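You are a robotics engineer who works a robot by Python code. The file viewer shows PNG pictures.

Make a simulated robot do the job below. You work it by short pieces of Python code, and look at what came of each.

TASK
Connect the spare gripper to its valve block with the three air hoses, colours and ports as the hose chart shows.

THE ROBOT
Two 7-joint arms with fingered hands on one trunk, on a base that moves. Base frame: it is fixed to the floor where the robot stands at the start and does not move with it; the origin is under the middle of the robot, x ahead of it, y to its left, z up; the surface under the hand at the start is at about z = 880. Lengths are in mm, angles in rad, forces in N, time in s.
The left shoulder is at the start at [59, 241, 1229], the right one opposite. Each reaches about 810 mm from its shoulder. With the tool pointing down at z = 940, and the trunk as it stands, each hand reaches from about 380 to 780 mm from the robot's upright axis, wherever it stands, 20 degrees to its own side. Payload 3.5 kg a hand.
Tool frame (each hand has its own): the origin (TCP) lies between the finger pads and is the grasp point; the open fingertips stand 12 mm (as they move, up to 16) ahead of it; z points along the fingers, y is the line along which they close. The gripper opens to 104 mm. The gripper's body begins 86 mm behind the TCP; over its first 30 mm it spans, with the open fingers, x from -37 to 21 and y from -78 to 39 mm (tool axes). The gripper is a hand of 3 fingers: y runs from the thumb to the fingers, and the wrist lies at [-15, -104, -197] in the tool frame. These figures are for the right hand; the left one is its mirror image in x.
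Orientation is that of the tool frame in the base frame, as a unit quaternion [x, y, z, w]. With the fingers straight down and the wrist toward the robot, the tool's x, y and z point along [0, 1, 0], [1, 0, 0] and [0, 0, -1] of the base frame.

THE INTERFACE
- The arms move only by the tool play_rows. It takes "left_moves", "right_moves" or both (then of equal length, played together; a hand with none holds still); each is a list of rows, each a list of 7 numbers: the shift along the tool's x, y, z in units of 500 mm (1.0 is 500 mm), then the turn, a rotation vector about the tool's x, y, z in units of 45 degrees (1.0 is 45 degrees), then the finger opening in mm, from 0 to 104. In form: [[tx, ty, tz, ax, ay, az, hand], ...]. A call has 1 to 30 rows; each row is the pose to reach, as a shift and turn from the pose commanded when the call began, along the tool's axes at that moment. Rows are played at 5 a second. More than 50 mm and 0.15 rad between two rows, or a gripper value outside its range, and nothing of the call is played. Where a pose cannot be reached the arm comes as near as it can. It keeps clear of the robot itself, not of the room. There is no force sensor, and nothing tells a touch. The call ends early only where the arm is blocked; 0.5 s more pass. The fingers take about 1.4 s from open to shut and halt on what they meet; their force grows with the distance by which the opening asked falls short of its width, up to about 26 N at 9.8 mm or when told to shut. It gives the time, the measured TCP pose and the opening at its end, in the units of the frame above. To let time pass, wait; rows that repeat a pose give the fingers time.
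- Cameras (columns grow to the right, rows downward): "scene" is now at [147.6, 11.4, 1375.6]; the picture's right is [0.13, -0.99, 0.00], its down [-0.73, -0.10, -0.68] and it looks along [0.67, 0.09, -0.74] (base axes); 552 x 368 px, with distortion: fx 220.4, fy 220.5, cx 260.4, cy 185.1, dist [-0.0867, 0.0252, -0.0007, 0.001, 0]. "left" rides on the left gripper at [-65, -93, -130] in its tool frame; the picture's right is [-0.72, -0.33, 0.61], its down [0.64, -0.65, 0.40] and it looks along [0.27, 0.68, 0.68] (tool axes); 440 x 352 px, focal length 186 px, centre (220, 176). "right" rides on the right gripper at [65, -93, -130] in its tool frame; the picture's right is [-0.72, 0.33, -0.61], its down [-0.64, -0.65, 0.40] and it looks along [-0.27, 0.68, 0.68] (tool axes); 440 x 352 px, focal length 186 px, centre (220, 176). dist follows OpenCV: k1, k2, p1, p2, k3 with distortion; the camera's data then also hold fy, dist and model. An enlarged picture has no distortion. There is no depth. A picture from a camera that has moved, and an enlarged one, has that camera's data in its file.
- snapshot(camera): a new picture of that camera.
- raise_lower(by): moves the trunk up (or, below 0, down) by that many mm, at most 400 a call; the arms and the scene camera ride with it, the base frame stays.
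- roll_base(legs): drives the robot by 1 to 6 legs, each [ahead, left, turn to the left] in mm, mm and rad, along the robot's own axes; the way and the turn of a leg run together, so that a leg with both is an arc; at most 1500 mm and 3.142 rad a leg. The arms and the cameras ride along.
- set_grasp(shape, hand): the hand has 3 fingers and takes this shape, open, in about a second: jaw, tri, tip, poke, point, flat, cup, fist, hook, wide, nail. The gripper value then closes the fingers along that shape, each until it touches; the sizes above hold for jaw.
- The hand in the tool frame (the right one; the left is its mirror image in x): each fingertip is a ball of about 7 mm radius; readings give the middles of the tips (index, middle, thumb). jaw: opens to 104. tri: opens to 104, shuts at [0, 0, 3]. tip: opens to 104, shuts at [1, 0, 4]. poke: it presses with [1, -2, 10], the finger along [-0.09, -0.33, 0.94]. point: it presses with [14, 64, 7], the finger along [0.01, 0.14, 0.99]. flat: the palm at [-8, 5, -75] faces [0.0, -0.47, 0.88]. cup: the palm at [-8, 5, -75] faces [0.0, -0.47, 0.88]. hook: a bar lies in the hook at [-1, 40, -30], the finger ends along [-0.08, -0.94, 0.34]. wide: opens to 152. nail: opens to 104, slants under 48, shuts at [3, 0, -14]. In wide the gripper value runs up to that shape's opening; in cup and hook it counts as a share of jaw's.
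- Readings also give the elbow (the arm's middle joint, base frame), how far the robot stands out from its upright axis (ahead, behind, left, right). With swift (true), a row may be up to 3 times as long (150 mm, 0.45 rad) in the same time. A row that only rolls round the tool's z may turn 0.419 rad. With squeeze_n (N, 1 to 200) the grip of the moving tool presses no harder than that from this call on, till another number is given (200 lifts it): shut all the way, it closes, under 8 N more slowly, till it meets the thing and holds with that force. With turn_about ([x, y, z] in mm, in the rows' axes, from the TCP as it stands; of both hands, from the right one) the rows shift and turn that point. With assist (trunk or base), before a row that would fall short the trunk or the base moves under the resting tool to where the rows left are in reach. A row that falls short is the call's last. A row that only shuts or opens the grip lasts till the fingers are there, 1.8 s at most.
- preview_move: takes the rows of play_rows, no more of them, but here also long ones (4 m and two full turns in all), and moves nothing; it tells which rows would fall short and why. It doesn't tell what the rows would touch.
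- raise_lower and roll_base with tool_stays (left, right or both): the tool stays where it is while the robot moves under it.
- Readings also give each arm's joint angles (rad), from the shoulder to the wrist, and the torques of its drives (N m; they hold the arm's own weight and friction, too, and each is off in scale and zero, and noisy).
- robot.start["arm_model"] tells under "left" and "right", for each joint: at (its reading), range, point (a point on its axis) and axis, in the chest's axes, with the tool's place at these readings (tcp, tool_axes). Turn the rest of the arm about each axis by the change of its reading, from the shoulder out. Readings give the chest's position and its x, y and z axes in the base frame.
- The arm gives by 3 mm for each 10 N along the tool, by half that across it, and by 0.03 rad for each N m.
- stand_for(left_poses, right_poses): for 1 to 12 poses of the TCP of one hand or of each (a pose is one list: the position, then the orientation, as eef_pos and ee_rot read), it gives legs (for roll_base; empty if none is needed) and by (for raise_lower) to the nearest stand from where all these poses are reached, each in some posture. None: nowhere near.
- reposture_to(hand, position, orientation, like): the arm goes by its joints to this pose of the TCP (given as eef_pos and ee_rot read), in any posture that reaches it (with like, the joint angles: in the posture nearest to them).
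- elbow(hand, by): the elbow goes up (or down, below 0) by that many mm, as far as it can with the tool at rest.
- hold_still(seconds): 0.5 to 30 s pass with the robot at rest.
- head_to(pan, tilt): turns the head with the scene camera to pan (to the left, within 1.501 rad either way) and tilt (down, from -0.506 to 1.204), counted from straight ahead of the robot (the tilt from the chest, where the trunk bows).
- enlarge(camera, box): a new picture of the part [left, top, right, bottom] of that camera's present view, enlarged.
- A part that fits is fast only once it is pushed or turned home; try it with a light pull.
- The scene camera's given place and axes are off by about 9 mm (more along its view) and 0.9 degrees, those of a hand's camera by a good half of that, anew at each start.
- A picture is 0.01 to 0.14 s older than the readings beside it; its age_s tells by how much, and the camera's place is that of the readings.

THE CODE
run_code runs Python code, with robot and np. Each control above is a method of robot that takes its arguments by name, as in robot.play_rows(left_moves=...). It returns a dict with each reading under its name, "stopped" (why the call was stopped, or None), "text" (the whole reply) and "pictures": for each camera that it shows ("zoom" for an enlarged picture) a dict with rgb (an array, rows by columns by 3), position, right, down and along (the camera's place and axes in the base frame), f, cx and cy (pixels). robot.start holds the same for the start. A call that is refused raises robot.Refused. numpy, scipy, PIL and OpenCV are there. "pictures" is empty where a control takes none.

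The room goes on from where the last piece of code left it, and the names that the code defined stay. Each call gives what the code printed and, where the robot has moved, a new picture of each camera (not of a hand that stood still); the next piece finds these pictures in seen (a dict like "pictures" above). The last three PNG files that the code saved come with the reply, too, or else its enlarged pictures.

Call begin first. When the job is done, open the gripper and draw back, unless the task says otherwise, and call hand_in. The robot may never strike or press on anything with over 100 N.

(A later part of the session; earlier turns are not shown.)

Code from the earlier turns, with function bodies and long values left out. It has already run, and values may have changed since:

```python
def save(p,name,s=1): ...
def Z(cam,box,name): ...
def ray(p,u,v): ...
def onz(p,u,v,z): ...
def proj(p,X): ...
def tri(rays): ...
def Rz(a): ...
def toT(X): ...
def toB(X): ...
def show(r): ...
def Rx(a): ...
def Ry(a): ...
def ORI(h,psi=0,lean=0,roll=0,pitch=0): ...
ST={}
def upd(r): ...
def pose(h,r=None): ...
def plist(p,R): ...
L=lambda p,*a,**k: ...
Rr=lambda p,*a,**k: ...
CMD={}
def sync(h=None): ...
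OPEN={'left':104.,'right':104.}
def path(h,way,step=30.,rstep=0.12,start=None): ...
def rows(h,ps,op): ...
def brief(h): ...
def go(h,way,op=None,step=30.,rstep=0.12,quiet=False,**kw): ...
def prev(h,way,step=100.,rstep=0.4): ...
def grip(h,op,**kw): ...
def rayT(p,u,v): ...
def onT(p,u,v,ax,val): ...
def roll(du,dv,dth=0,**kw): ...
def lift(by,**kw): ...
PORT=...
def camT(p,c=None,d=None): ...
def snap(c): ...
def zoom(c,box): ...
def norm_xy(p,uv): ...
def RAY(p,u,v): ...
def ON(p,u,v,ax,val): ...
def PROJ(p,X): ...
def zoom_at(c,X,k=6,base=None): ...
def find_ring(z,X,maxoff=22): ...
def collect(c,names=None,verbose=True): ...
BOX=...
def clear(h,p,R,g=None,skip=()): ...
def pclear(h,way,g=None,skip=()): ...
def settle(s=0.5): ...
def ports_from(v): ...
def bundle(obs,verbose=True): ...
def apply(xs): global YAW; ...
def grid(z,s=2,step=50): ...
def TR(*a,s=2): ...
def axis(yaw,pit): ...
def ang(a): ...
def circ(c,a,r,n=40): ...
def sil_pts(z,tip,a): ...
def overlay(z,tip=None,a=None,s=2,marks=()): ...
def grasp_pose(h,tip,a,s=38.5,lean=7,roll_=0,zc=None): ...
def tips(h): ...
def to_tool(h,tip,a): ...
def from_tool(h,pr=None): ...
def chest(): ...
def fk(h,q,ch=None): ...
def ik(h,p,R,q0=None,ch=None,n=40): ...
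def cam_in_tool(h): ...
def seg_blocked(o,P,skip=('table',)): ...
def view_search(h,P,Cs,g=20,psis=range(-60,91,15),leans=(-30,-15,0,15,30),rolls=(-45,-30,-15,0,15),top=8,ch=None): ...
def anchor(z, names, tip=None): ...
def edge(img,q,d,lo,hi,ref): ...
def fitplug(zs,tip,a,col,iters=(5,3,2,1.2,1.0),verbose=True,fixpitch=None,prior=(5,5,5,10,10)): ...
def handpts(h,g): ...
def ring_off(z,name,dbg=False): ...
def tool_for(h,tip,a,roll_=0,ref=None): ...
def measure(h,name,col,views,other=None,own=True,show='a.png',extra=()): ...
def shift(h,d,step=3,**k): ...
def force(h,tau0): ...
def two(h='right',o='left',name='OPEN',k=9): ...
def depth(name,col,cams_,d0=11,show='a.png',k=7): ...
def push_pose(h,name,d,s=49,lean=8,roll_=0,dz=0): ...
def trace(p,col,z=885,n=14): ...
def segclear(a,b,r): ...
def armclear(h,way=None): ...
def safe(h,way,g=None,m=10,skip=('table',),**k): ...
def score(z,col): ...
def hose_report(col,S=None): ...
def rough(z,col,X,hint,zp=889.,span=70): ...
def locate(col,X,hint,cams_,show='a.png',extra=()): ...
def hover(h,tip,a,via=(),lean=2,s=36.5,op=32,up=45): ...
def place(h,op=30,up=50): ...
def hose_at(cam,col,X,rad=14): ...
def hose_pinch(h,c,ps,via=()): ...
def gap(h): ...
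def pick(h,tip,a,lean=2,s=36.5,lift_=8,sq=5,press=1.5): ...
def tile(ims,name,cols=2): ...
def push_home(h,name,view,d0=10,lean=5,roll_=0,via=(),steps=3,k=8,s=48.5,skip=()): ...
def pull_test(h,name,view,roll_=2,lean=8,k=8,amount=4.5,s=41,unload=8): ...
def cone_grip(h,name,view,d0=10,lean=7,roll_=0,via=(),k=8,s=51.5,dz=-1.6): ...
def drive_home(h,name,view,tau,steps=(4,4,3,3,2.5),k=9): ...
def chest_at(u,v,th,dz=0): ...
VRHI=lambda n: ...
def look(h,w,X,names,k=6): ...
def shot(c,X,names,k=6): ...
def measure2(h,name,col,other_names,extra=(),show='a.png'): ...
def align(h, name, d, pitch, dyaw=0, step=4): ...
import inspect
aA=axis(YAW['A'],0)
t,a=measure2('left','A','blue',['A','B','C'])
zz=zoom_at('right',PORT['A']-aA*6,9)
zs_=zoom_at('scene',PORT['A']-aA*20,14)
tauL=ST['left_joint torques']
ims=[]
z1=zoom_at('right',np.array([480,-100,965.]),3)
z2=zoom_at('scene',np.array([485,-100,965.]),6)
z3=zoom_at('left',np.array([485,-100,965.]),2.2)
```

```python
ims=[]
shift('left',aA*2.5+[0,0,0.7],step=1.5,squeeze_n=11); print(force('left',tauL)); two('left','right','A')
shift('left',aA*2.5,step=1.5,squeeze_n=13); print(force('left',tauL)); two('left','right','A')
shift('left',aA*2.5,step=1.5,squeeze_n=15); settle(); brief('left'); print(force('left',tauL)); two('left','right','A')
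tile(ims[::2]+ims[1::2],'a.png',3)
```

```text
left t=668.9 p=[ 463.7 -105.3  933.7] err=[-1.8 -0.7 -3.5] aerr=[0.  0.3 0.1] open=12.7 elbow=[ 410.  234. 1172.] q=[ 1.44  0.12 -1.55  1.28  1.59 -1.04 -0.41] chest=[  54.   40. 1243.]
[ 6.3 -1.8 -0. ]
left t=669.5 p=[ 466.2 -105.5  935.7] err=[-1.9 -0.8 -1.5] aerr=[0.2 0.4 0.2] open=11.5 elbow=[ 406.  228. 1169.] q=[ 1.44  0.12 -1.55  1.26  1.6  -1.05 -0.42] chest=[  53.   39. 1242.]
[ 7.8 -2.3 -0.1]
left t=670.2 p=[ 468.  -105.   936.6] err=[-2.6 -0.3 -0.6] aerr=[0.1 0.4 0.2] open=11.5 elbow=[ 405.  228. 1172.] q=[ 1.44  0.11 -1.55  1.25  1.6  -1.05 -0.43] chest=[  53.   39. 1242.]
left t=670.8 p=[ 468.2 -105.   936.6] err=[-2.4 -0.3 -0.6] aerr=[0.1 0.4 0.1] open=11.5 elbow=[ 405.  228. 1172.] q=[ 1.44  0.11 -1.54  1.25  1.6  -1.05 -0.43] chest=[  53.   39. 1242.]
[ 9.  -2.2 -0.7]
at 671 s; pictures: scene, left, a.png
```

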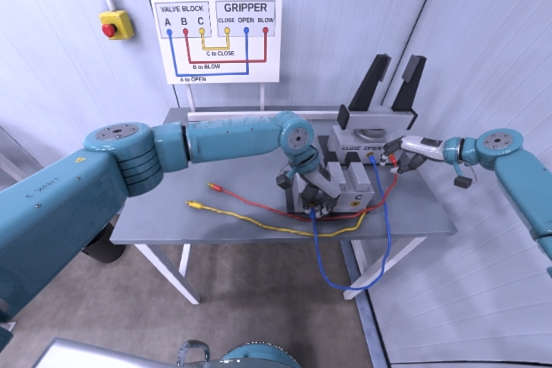

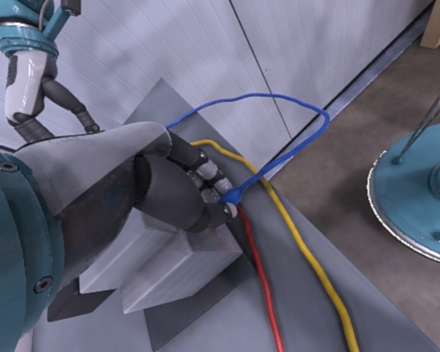

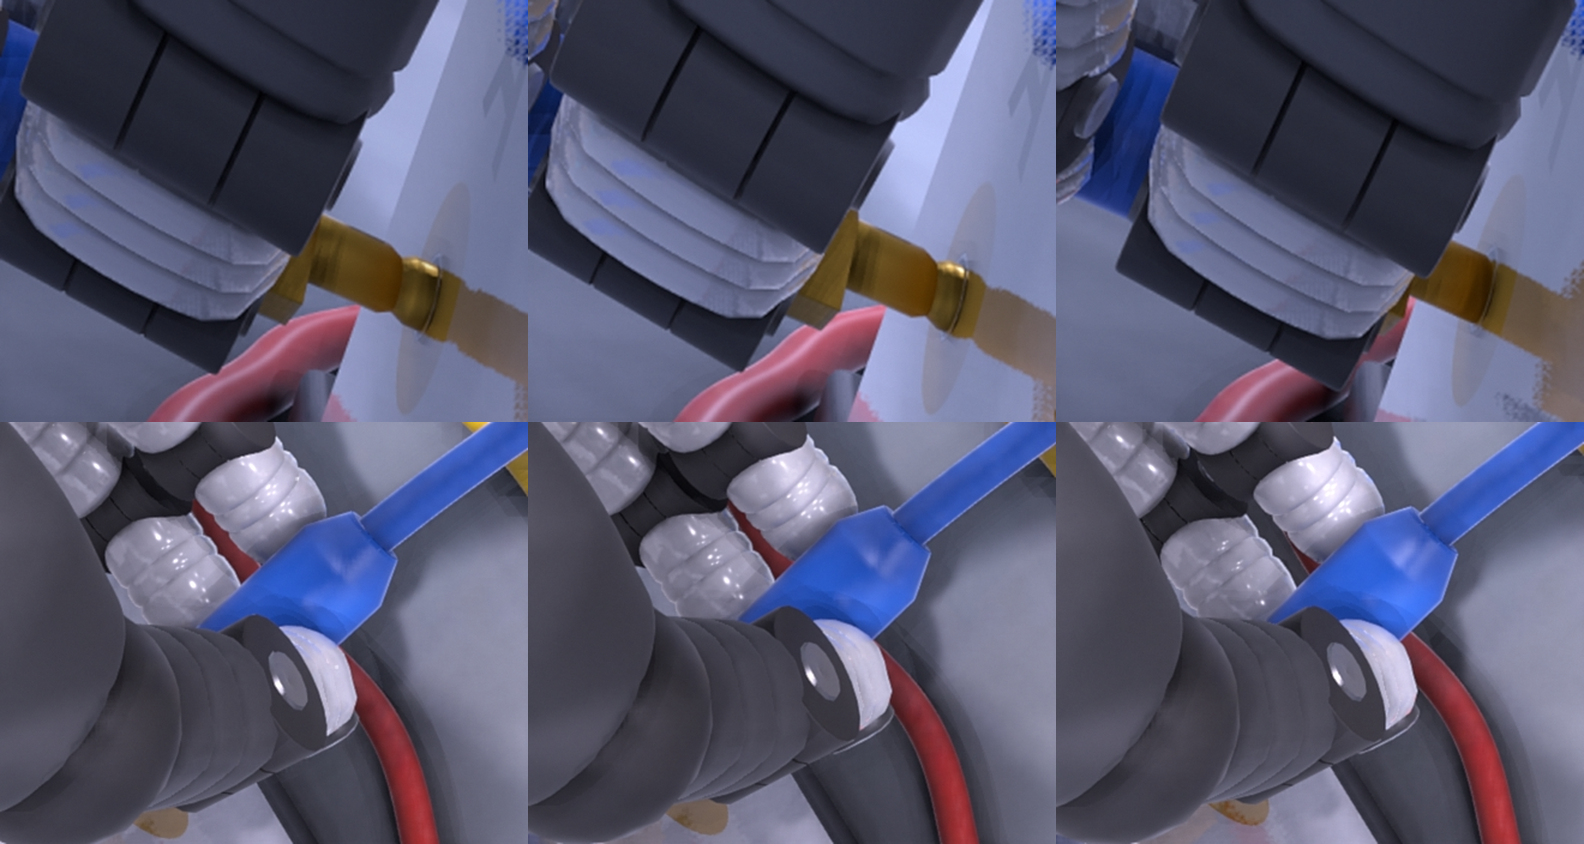

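```python
ims=[]
shift('left',aA*2.2+[0,0,-0.5],step=1.5,squeeze_n=15); settle(); print(force('left',tauL)); two('left','right','A')
shift('left',-aA*4+[0,0,-0.5],step=2,squeeze_n=6); settle(); print(force('left',tauL)); two('left','right','A')
grip('left',18); grip('left',24); settle(); two('left','right','A')
tile(ims[::2]+ims[1::2],'a.png',3)
```

```text
left t=671.3 p=[ 468.3 -105.7  936.1] err=[-4.4 -0.9 -0.6] aerr=[-0.   0.6  0.1] open=11.6 elbow=[ 406.  224. 1169.] q=[ 1.44  0.11 -1.54  1.24  1.61 -1.05 -0.44] chest=[  53.   39. 1242.]
[11.5 -2.3 -1.5]
left t=672.8 p=[ 467.5 -105.1  935.2] err=[-1.2 -0.4 -1. ] aerr=[0.  0.3 0.2] open=13.0 elbow=[ 406.  232. 1171.] q=[ 1.44  0.12 -1.54  1.26  1.6  -1.05 -0.43] chest=[  52.   40. 1244.]
[ 5.9 -0.9 -0.6]
left t=674.3 p=[ 471.3 -105.7  935.8] err=[ 2.6 -1.  -0.4] aerr=[0.  0.2 0.3] open=15.9 elbow=[ 407.  228. 1172.] q=[ 1.44  0.12 -1.55  1.25  1.59 -1.05 -0.43] chest=[  53.   40. 1244.]
left t=675.1 p=[ 471.  -105.8  935.6] err=[ 2.2 -1.1 -0.6] aerr=[0.  0.1 0.2] open=22.9 elbow=[ 407.  228. 1172.] q=[ 1.44  0.12 -1.55  1.25  1.59 -1.05 -0.43] chest=[  53.   40. 1244.]
at 676 s; pictures: scene, left, a.png
```

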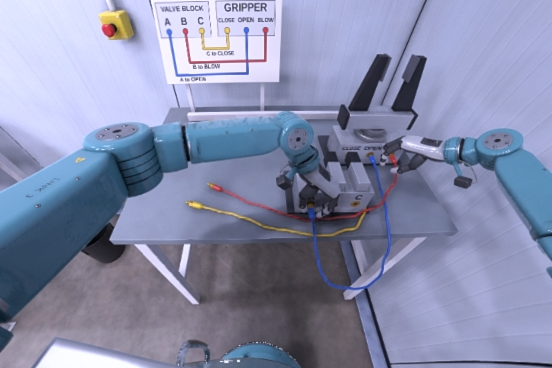

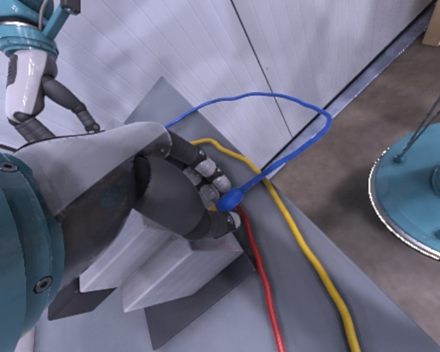

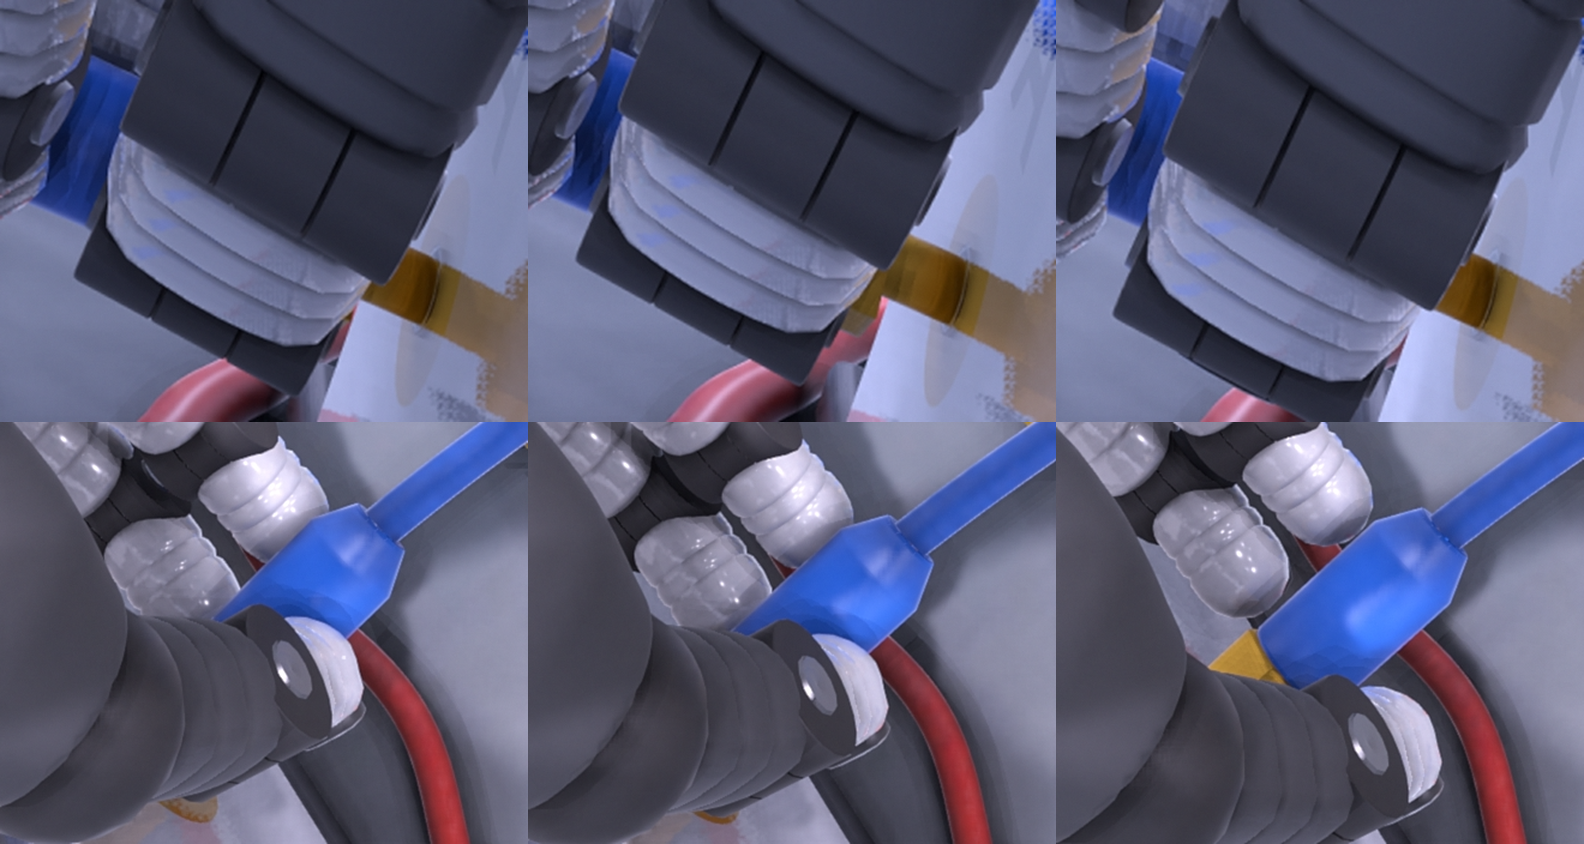

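```python
p,R=CMD['left']
go('left',[(p-aA*6+[0,0,3],None),(p-aA*10+[0,0,18],None),(p-aA*28+[0,0,52],None)],step=8,quiet=True); settle(); brief('left')
print(clear('left',*pose('left'),104,('table',)))
BOX['plugA']=([446,-114,922],[492,-95,940])
t=PORT['A']+aA*9
zs=[shot('right',t-aA*25,['A','B','C'],6),shot('scene',t-aA*25,['A','C','B'],9),shot('left',t-aA*25,['A'],6)]
t,a=fitplug(zs,t,aA,'blue',iters=(4,3,2,1.2,1.0),prior=(4,1,1,6,6))
print((t-PORT['A'])@aA, t-PORT['A'], ang(a))
tile([overlay(z,t,a,1.2,['A']) for z in zs],'a.png',3)
```

```text
left t=678.1 p=[ 441.1 -103.1  986.4] err=[ 0.3  0.8 -1.8] aerr=[0.  0.1 0.2] open=23.3 elbow=[ 413.  237. 1202.] q=[ 1.53  0.16 -1.53  1.44  1.6  -1.09 -0.26] chest=[  53.   40. 1244.]
(37.0, 'valve', 1)
right anchor C [0.77 0.19]
scene anchor C [-0.25  0.43]
left anchor A [1.98 1.97]
   right off [-0.  -0.1] {'boot': (24, 0.13, 0.15), 'hex': (6, -0.12, 0.02), 'nose': (4, 0.07, 0.06), 'junc': (6, 0.0, 0.04)}
   scene off [0.1 0.2] {'boot': (26, -0.07, 0.25), 'cone': (3, 0.06, 0.06), 'junc': (2, 0.08, 0.04)}
   left off [-0.  0.] {'junc': (1, -0.31, 0.0)}
tip [ 502.34 -105.09  930.91] yaw,pitch [-0.33  2.16] sd [0.16 0.36 0.32 0.39 0.3 ]
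9.823642050531536 [ 9.836  0.293 -0.322] (np.float64(-0.3265892562353037), np.float64(2.1588578469597612))
at 678 s; pictures: scene, left, a.png
```

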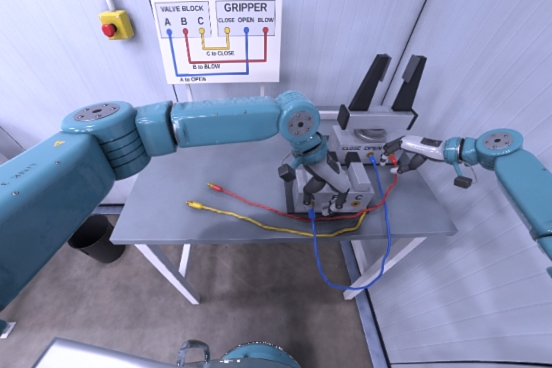

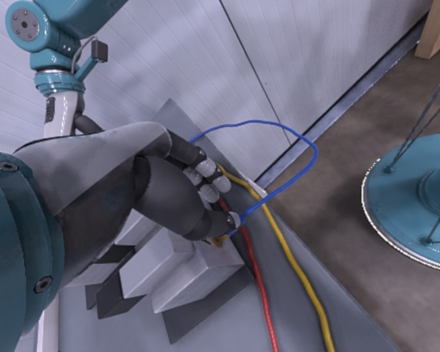

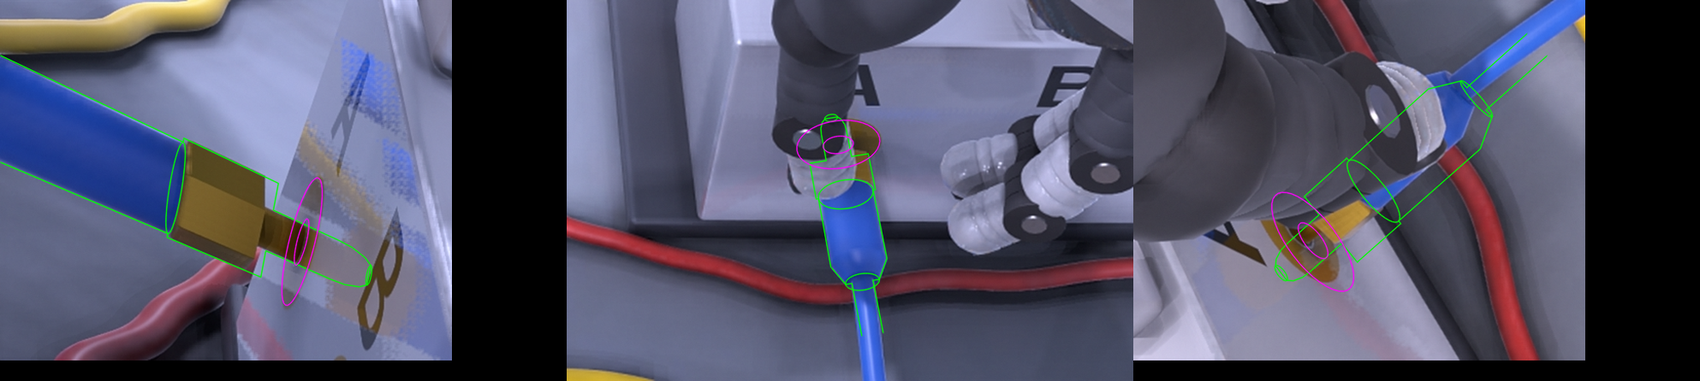

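```python
upd(robot.set_grasp(shape='tip',hand='left')); grip('left',24); settle(); sync('left')
for r_ in (-2,2,8):
    pp,Rp=push_pose('left','A',9.8,51.5,7,r_,-1.2)
    print(r_,prev('left',[(pp-Rp[:,2]*32,Rp),(pp,Rp),(pp+aA*12,Rp)]))
print(pose('left')[1].round(2), ORI('left',YAW['A'],7,8).round(2))
```

```text
left t=681.2 p=[ 440.9 -103.1  986.3] err=[ 0.2  0.7 -1.9] aerr=[0.  0.1 0.2] open=24.7 elbow=[ 413.  237. 1202.] q=[ 1.53  0.16 -1.53  1.44  1.6  -1.09 -0.26] chest=[  53.   40. 1244.]
preview left 3 : every row is in reach
left fingertips at the last pose, as now bent (base frame): [[479.0, -1.0, 930.0], [477.0, 24.0, 981.0], [471.0, 37.0, 930.0]]
-2 {'stopped': None, 'text': 'every row is in reach\nleft fingertips at the last pose, as now bent (base frame): [[479.0, -1.0, 930.0], [477.0, 24.0, 981.0], [471.0, 37.0, 930.0]]', 'every row is in reach': '', 'left fingertips at the last pose, as now bent (base frame)': [[479.0, -1.0, 930.0], [477.0, 24.0, 981.0], [471.0, 37.0, 930.0]], 'pictures': {}}
preview left 3 : every row is in reach
left fingertips at the last pose, as now bent (base frame): [[479.0, -1.0, 929.0], [478.0, 21.0, 982.0], [471.0, 37.0, 932.0]]
2 {'stopped': None, 'text': 'every row is in reach\nleft fingertips at the last pose, as now bent (base frame): [[479.0, -1.0, 929.0], [478.0, 21.0, 982.0], [471.0, 37.0, 932.0]]', 'every row is in reach': '', 'left fingertips at the last pose, as now bent (base frame)': [[479.0, -1.0, 929.0], [478.0, 21.0, 982.0], [471.0, 37.0, 932.0]], 'pictures': {}}
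preview left 3 : every row is in reach
left fingertips at the last pose, as now bent (base frame): [[479.0, 0.0, 927.0], [479.0, 16.0, 982.0], [471.0, 37.0, 934.0]]
8 {'stopped': None, 'text': 'every row is in reach\nleft fingertips at the last pose, as now bent (base frame): [[479.0, 0.0, 927.0], [479.0, 16.0, 982.0], [471.0, 37.0, 934.0]]', 'every row is in reach': '', 'left fingertips at the last pose, as now bent (base frame)': [[479.0, 0.0, 927.0], [479.0, 16.0, 982.0], [471.0, 37.0, 934.0]], 'pictures': {}}
[[ 0.99 -0.12 -0.03]
 [-0.11 -0.98  0.15]
 [-0.04 -0.14 -0.99]] [[ 0.99 -0.03  0.13]
 [-0.05 -0.99  0.13]
 [ 0.12 -0.14 -0.98]]
at 682 s; pictures: scene
```

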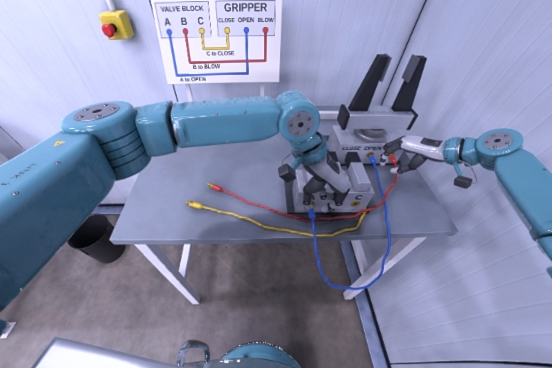

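```python
tau=cone_grip('left','A','right',d0=9.8,lean=7,roll_=2,k=5,dz=-1.2)
```

```text
(11.6, 'valve', 4) ((122, 'solA'), np.float64(0.1))
left t=684.9 p=[ 451.2 -104.4  934.9] err=[0.5 0.1 1.7] aerr=[ 0.3 -0.1 -0.1] open=25.4 elbow=[ 410.  268. 1175.] q=[ 1.45  0.24 -1.64  1.6   1.26 -0.84 -0.06] chest=[  55.   40. 1243.]
closed [ 1.9  0.5 -1.1] [[-0.7, 8.8, 3.4], [8.4, -3.2, -57.0], [-0.1, -12.1, 2.4]]
at 687 s; pictures: scene, left, a.png
```

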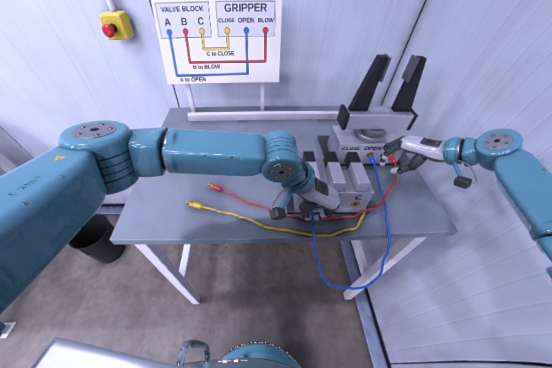

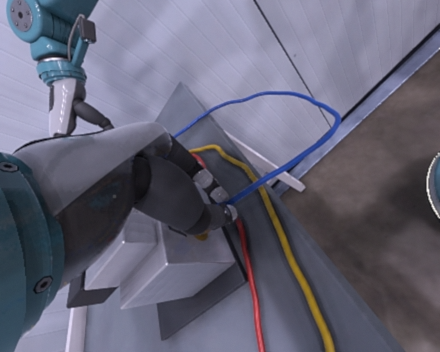

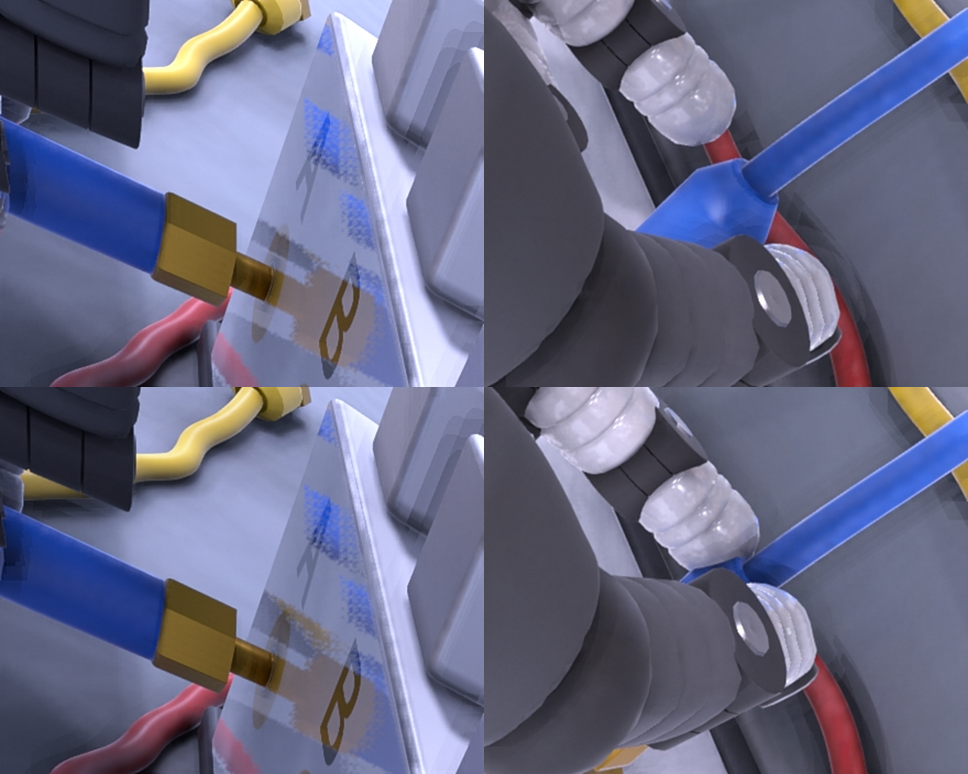

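```python
lag=drive_home('left','A','right',tau,steps=(4,4,3,3),k=6); print(lag)
```

```text
left t=688.0 p=[ 450.3 -104.3  934.2] err=[-4.4  0.4  1.2] aerr=[ 0.3  0.1 -0.1] open=8.7 elbow=[ 411.  264. 1173.] q=[ 1.45  0.24 -1.64  1.59  1.27 -0.84 -0.07] chest=[  52.   39. 1243.]
F [10.4 -4.7 -4.7]
left t=688.9 p=[ 452.9 -107.6  933.9] err=[-5.8 -2.8  1.2] aerr=[ 0.4  0.3 -0.3] open=8.7 elbow=[ 408.  264. 1177.] q=[ 1.45  0.24 -1.64  1.57  1.29 -0.84 -0.09] chest=[  52.   41. 1242.]
F [16.2 -6.  -6.2]
left t=689.6 p=[ 452.6 -105.9  932.9] err=[-9.1 -1.   0.4] aerr=[ 0.1  0.4 -0.3] open=8.8 elbow=[ 411.  267. 1172.] q=[ 1.44  0.24 -1.63  1.56  1.3  -0.84 -0.1 ] chest=[  52.   41. 1242.]
F [20.9 -8.1 -8.7]
left t=690.3 p=[ 454.7 -107.2  933. ] err=[-10.   -2.3   0.8] aerr=[ 0.2  0.6 -0.4] open=8.8 elbow=[ 411.  264. 1173.] q=[ 1.44  0.23 -1.63  1.55  1.31 -0.84 -0.12] chest=[  51.   40. 1242.]
F [24.4 -6.3 -9.2]
9.908715725950215
at 690 s; pictures: scene, left, a.png
```

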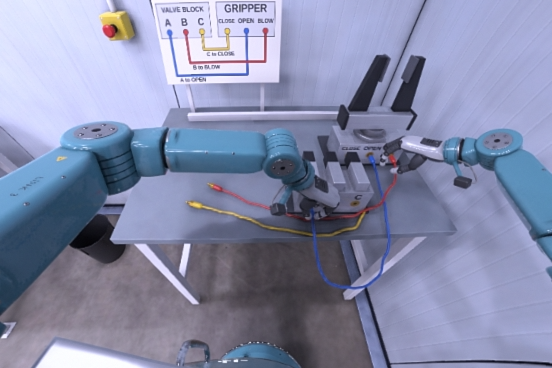

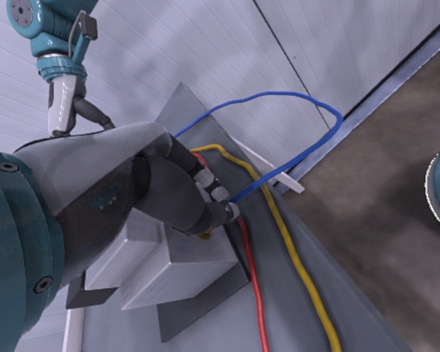

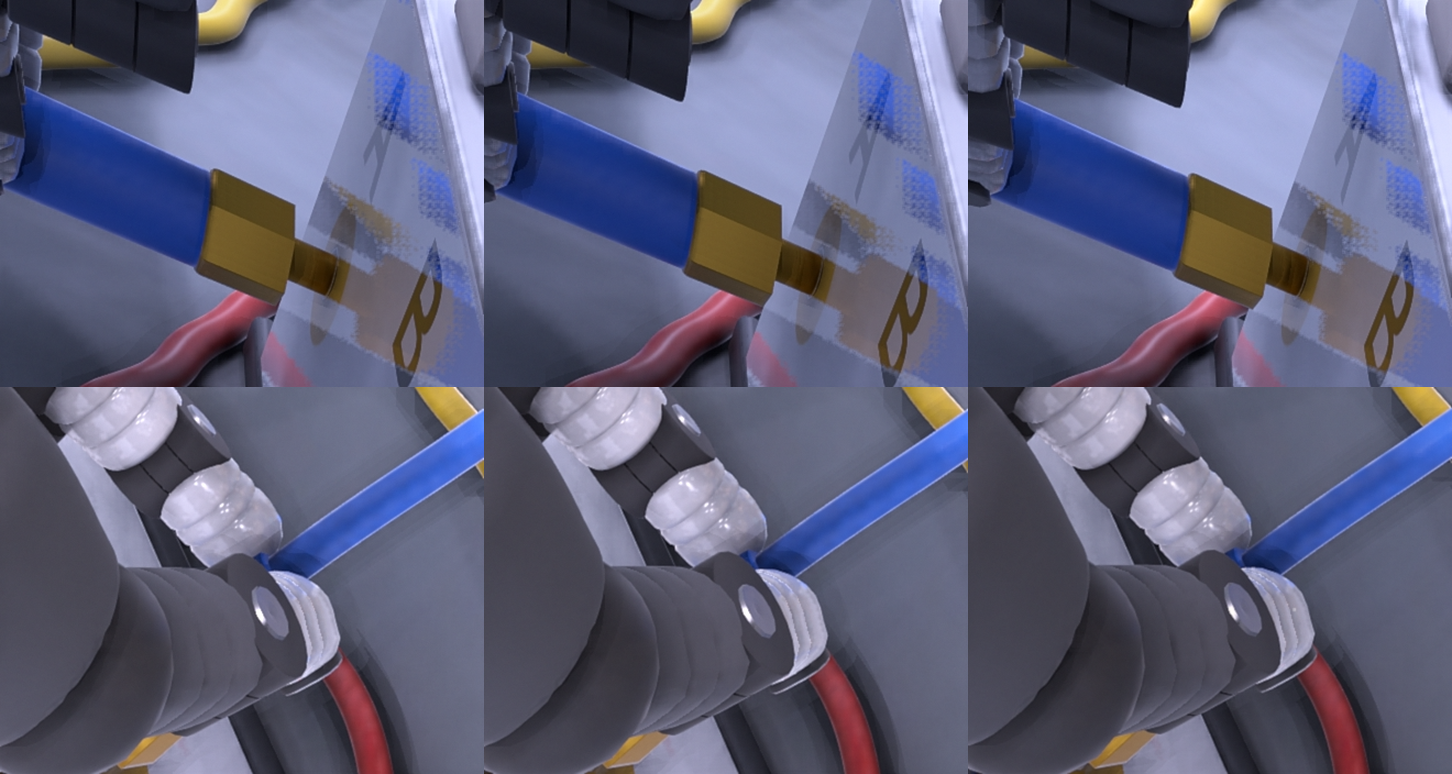

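```python
shift('left',-aA*6+[0,1.5,1.5],step=2); print(force('left',tau))
shift('left',[0,1.2,1.2],step=2); print(force('left',tau))
A=[overlay(zoom_at('right',PORT['A']-aA*18,6),s=1.1)]
for d in (3,3):
    p1=pose('left')[0]; shift('left',aA*d,step=2,squeeze_n=22); print(force('left',tau)); A.append(overlay(zoom_at('right',PORT['A']-aA*18,6),s=1.1))
    if (pose('left')[0]-p1)@aA>3.2: break
tile(A,'a.png',3)
```

```text
left t=691.3 p=[ 454.2 -105.1  933.3] err=[-4.6 -1.8 -0.4] aerr=[ 0.2  0.3 -0.2] open=8.8 elbow=[ 407.  266. 1174.] q=[ 1.45  0.24 -1.63  1.58  1.29 -0.84 -0.09] chest=[  51.   39. 1244.]
[13.3 -0.7 -3.7]
left t=691.7 p=[ 453.6 -103.7  935.5] err=[-5.1 -1.6  0.6] aerr=[ 0.2  0.3 -0.2] open=8.7 elbow=[ 410.  269. 1172.] q=[ 1.45  0.25 -1.63  1.58  1.29 -0.84 -0.09] chest=[  51.   39. 1244.]
[12.7 -0.3 -3. ]
left t=692.3 p=[ 453.9 -104.1  935.6] err=[-7.8 -1.9  0.7] aerr=[ 0.2  0.3 -0.2] open=8.7 elbow=[ 410.  266. 1173.] q=[ 1.45  0.24 -1.63  1.57  1.3  -0.85 -0.1 ] chest=[  51.   39. 1244.]
[17.7 -5.3 -6.2]
left t=692.8 p=[ 453.8 -105.3  936.5] err=[-10.9  -3.1   1.6] aerr=[ 0.2  0.6 -0.4] open=8.7 elbow=[ 410.  266. 1173.] q=[ 1.45  0.24 -1.63  1.57  1.31 -0.85 -0.11] chest=[  50.   40. 1243.]
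[21.9 -5.7 -7.7]
at 693 s; pictures: scene, a.png
```

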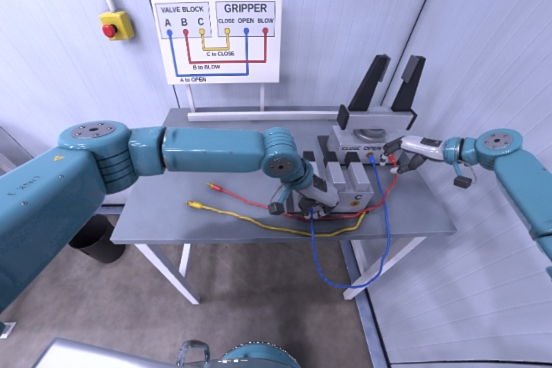

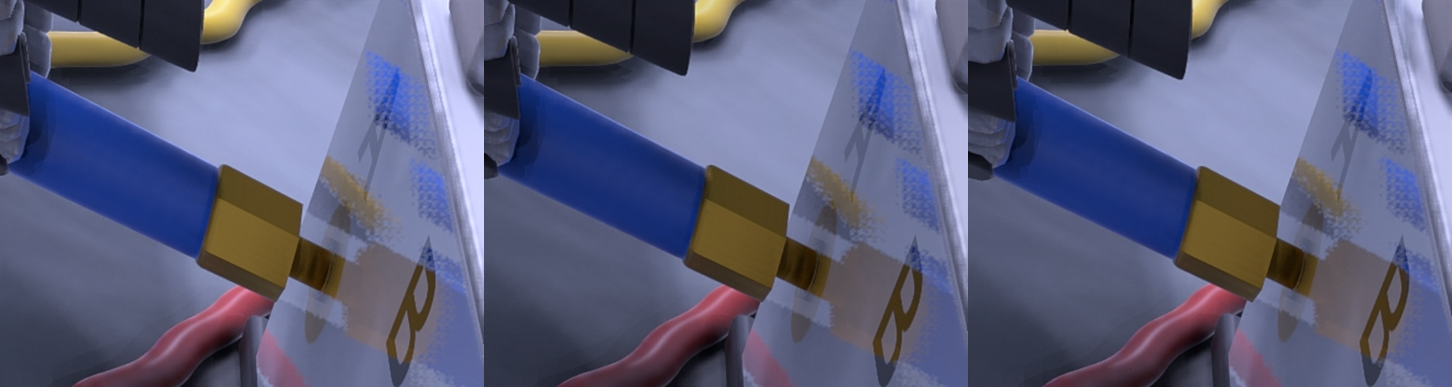

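```python
def plugpose(name,col,cams_=('right','scene'),d0=10,show='a.png'):
    an=axis(YAW[name],0); t=PORT[name]+an*d0
    zs=[shot(c,t-an*25,[n for n in ('C','B','A') if n!=name] if c!='left' else [],6 if c!='scene' else 9) for c in cams_]
    t,a=fitplug(zs,t,an,col,iters=(4,3,2,1.2,1.0),prior=(4,0.4,0.4,6,6))
    print('depth %.2f'%((t-PORT[name])@an),'yaw err %.2f pitch %.2f'%(ang(a)[0]-YAW[name],ang(a)[1]))
    tile([overlay(z,t,a,1.2,[name]) for z in zs],show,3); return t,a
plugpose('A','blue',('right','scene'))
```

```text
right anchor C [0.12 0.42]
scene anchor C [-0.36  0.37]
   right off [ 0. -0.] {'boot': (24, 0.22, 0.18), 'hex': (6, -0.08, 0.04), 'nose': (3, 0.11, 0.02), 'junc': (6, 0.0, 0.05)}
   scene off [0. 0.] {'boot': (12, 0.01, 0.29), 'junc': (1, 0.72, 0.0)}
tip [ 504.63 -105.53  931.07] yaw,pitch [-3.79  0.86] sd [0.11 0.31 0.23 0.53 0.36]
depth 12.12 yaw err -2.12 pitch 0.86
at 693 s; pictures: a.png
```

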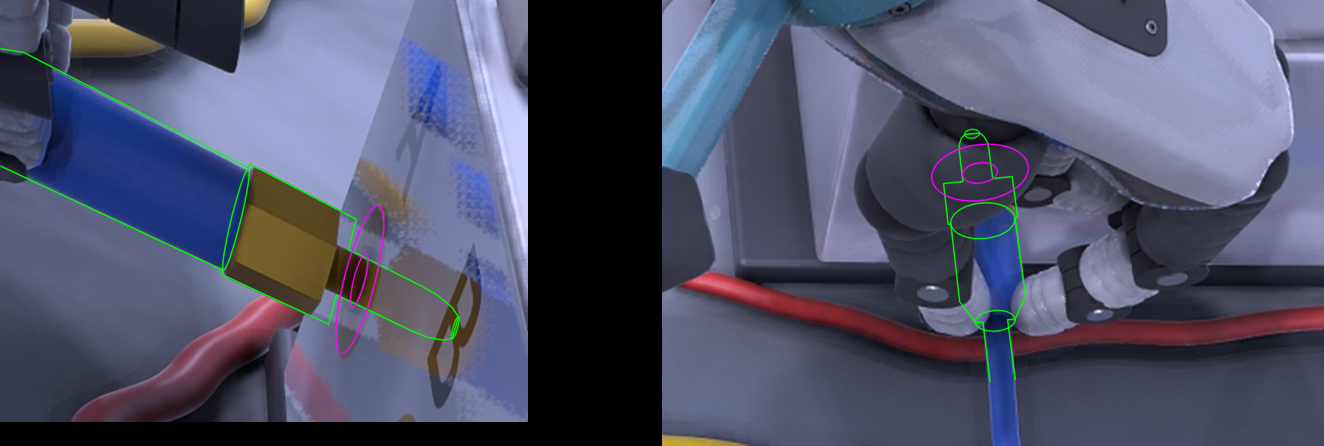

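```python
def nudge(h,d,step=2,**kw):
    ps=path(h,[(CMD[h][0]+np.array(d,float),None)],step,0.1)
    r=upd(robot.play_rows(**{h+'_moves':rows(h,ps,OPEN[h])},**kw)); CMD[h]=ps[-1]; brief(h)
    if r['stopped']: print('STOPPED',r['stopped']); sync(h)
A=[]
for d in (np.array([0,-1.0,0.5]),aA*2,aA*2):
    p1=pose('left')[0]; nudge('left',d,squeeze_n=24); F=force('left',tau); print(F); A.append(overlay(zoom_at('right',PORT['A']-aA*18,6),s=1.1))
    if (pose('left')[0]-p1)@aA>3.2 or F[0]>30: break
tile(A,'a.png',3)
```

```text
left t=693.4 p=[ 457.2 -103.9  935.8] err=[-7.5 -0.6  0.4] aerr=[ 0.2  0.5 -0.3] open=6.2 elbow=[ 409.  266. 1176.] q=[ 1.45  0.24 -1.62  1.56  1.31 -0.85 -0.12] chest=[  51.   40. 1243.]
[17.5 -4.  -5.7]
at 693 s; pictures: scene, left, a.png
```

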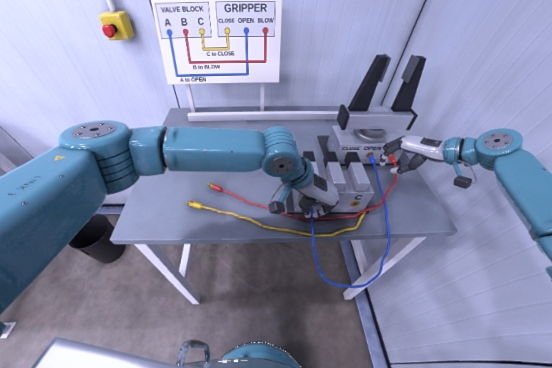

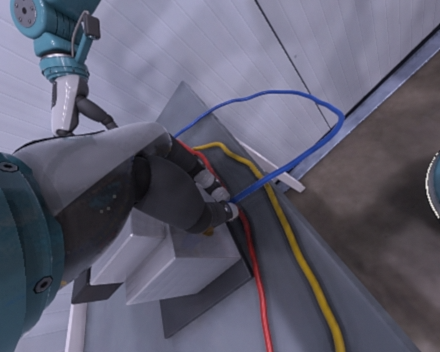

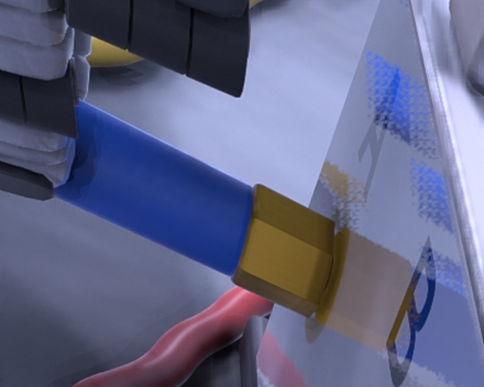

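```python
BOX['plugA']=([452,-114,922],[492,-95,940])
pull_test('left','A','right',roll_=2,lean=8,k=6,unload=7)
```

```text
(5.3, 'valve', 4)
left t=699.3 p=[ 465.8 -106.5  935.9] err=[ 0.5 -1.5  2.3] aerr=[-0.3 -0.3  0.1] open=10.5 elbow=[ 408.  264. 1172.] q=[ 1.44  0.24 -1.62  1.56  1.27 -0.83 -0.11] chest=[  52.   40. 1243.]
left t=700.9 p=[ 465.8 -107.1  934.7] err=[ 4.9 -2.2  1.1] aerr=[-0.3 -0.3  0.3] open=10.2 elbow=[ 408.  269. 1170.] q=[ 1.44  0.24 -1.62  1.57  1.26 -0.84 -0.09] chest=[  54.   39. 1244.]
pull F [-7.9  1.8  1.9]
at 705 s; pictures: scene, left, c.png
```

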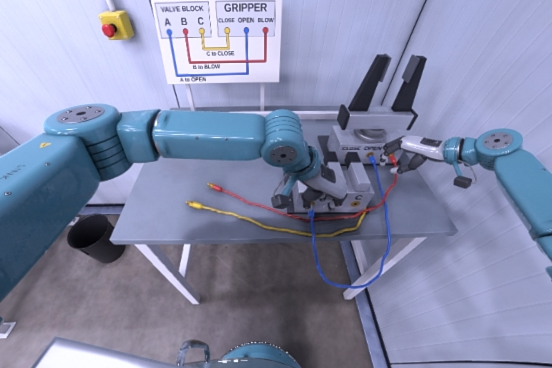

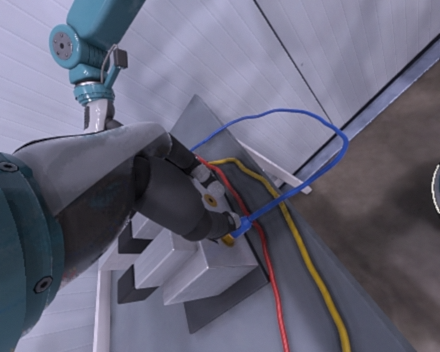

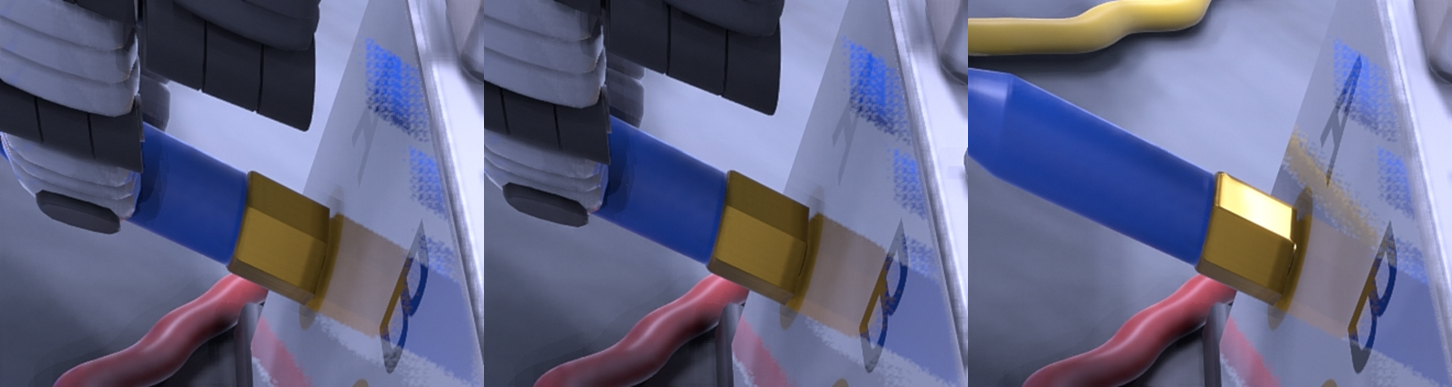

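```python
p,R=CMD['left']
safe('left',[(p+[-10,10,35],None),(np.array([450,20,1020.]),ORI('left',20,0,0))],step=25,quiet=True); settle(); brief('left')
ty,ay=locate('yellow',[545,200,889.4],80,['scene','left'])
print(ty,ang(ay))
```

```text
clear hand (28.2, 'valve', 1) arm ((188, 'solA'), np.float64(0.0))
left t=707.5 p=[ 450.9   20.1 1020.8] err=[0.9 0.1 0.8] aerr=[-0.1 -0.  -0.1] open=24.1 elbow=[ 387.  401. 1215.] q=[ 1.56  0.7  -1.52  2.06  1.27 -0.98  0.37] chest=[  53.   40. 1243.]
   scene off [ 0.  -0.3] {'boot': (26, -0.12, 0.06), 'cone': (3, -0.03, 0.02), 'hex': (7, 0.2, 0.13), 'nose': (5, -0.06, 0.02), 'tip': (3, -0.0, 0.0)}
tip [534.91 234.99 889.15] yaw,pitch [70.59 -0.  ] sd [1.05 0.85 0.5  0.22 0.1 ]
[534.911 234.992 889.148] (np.float64(70.59278234774047), np.float64(-0.003606314875562943))
at 708 s; pictures: scene, left, a.png
```

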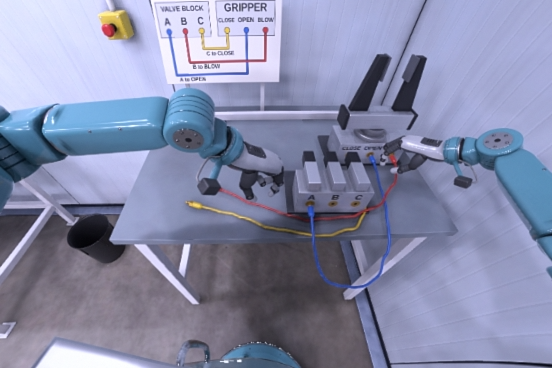

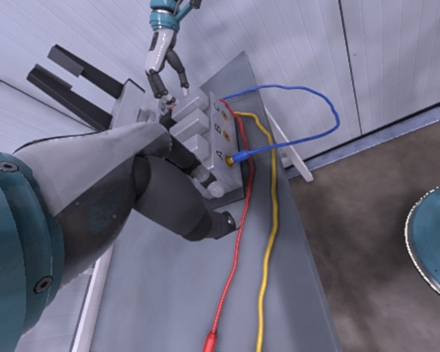

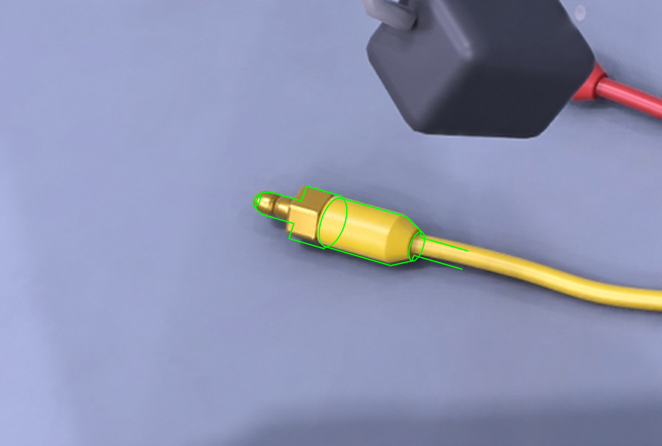

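```python
pg,Rg=grasp_pose('left',np.r_[ty[:2],889.4],ay,s=35.5,lean=2,roll_=-2.5)
prev('left',[(pg+[0,0,60],Rg),(pg,Rg)])
pg,Rg=hover('left',ty,ay,via=[(np.array([490,130,1000.]),ORI('left',50,0,0))],s=35.5,up=45)
brief('left')
ty,ay=locate('yellow',ty-ay*25,70,['left','scene'])
print(ty,ang(ay))
```

```text
preview left 4 : every row is in reach
left fingertips at the last pose, as now bent (base frame): [[472.0, 327.0, 890.0], [447.0, 336.0, 941.0], [433.0, 330.0, 889.0]]
clear hand (82.6, 'valve', 0) arm ((201, 'table'), np.float64(0.0))
left t=713.6 p=[521.7 201.5 937.4] err=[0. 0. 0.] aerr=[0. 0. 0.] open=30.6 elbow=[ 307.  501. 1182.] q=[ 1.32  1.1  -1.57  2.16  0.63 -1.06  1.13] chest=[  53.   40. 1243.]
   left off [0.1 0.1] {'boot': (11, -0.07, 0.32), 'hex': (7, -0.04, 0.02)}
   scene off [ 0.1 -0.3] {'boot': (12, -0.15, 0.25), 'hex': (7, -0.0, 0.03)}
tip [530.47 223.37 889.11] yaw,pitch [71.31 -0.  ] sd [1.86 5.59 0.49 0.5  0.1 ]
[530.471 223.371 889.109] (np.float64(71.31095430271954), np.float64(-0.002477968567614595))
at 714 s; pictures: scene, left, a.png
```

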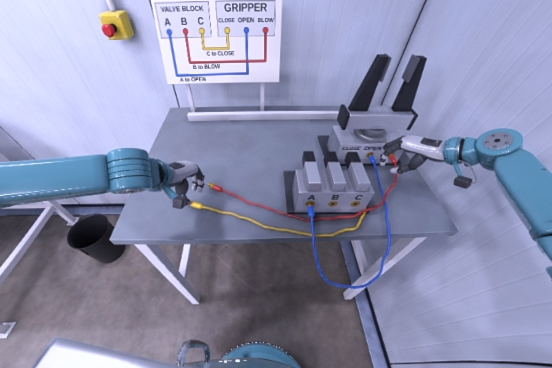

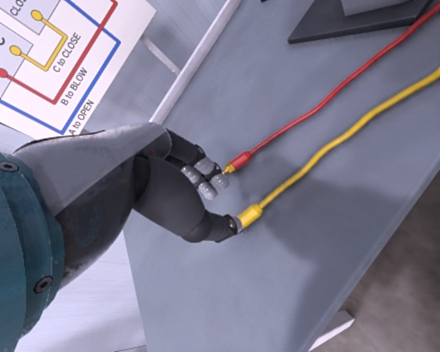

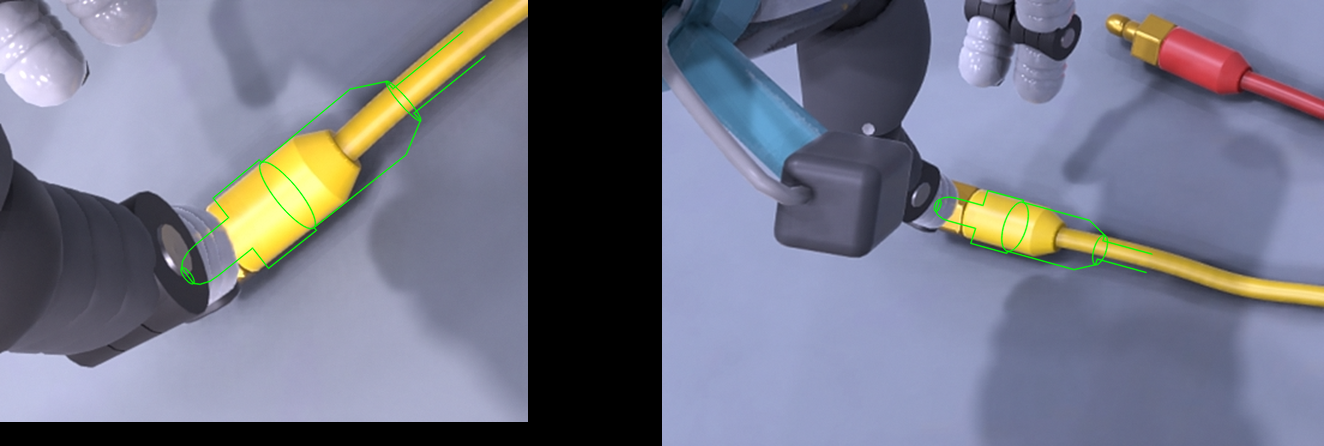

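```python
def refit(col,t,a,cams_=('left','scene')):
    zs=[z for z in (zoom_at(c,t-a*27,5 if c!='scene' else 8) for c in cams_) if z]
    t,a=fitplug(zs,t,a,col,fixpitch=0,prior=(3,3,0.5,5,5),iters=(4,3,2,1.2,1.0))
    tile([overlay(z,t,a,1.2) for z in zs],'a.png',3); return t,a
ty,ay=refit('yellow',np.array([534.9,235.0,889.2]),axis(70.6,0))
```

```text
left off [-0.  -0.1] {'boot': (24, -0.06, 0.1), 'hex': (3, -0.12, 0.01)}
   scene off [ 0.1 -0.5] {'boot': (26, -0.14, 0.14), 'cone': (2, -0.02, 0.0), 'hex': (7, 0.23, 0.18)}
tip [533.56 232.72 889.5 ] yaw,pitch [70.73 -0.01] sd [0.95 2.54 0.48 0.32 0.1 ]
at 714 s; pictures: a.png
```

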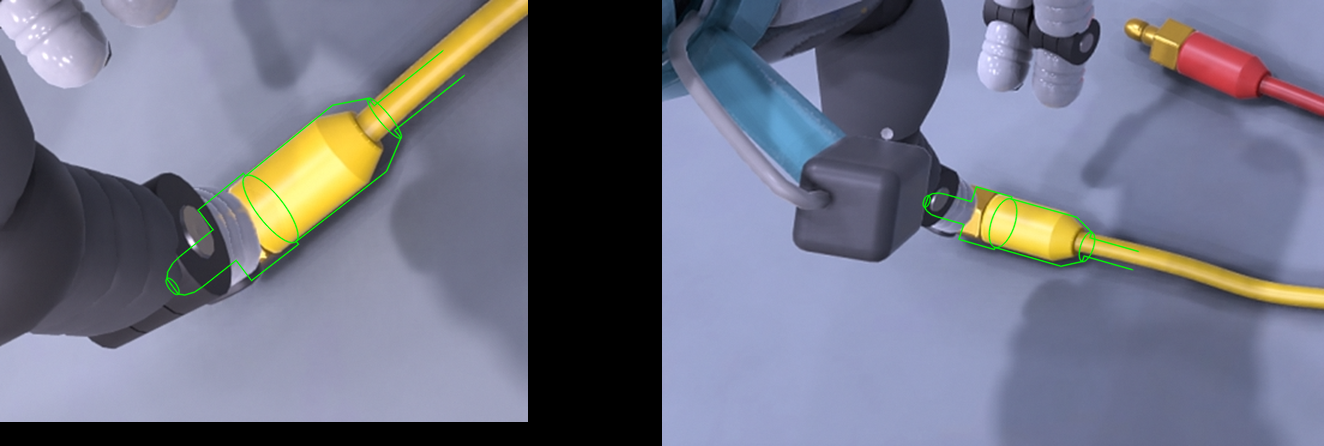

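```python
ty=ty+ay*2.9
im=pick('left',ty,ay,s=36.0,press=2.4,sq=8)
t,a=from_tool('left')
zs=[z for z in (zoom_at(c,t-a*27,5 if c!='scene' else 8) for c in ('left','scene')) if z]
tile([im[0],im[1]]+[overlay(z,t,a,1.0) for z in zs],'a.png',2)
```

```text
left t=717.6 p=[522.6 200.7 889.8] err=[ 0.2 -0.7 -0.5] aerr=[ 0.3 -0.3 -0.1] open=22.3 elbow=[ 309.  489. 1163.] q=[ 1.21  1.05 -1.59  2.08  0.48 -1.    1.19] chest=[  52.   39. 1243.]
[[534.7, 188.2, 886.9], [539.8, 204.1, 888.7], [511.2, 203.0, 888.7]]
gap 24.8 18.4
left t=720.6 p=[522.4 199.8 901.6] err=[-0.  -1.6  0.9] aerr=[ 0.2 -0.3  0. ] open=18.0 elbow=[ 310.  491. 1166.] q=[ 1.23  1.06 -1.58  2.1   0.51 -1.02  1.18] chest=[  52.   39. 1243.]
gap 26.5 held (array([36.522,  0.   ,  4.254]), array([ 0.999, -0.   ,  0.04 ]))
at 721 s; pictures: scene, left, a.png
```

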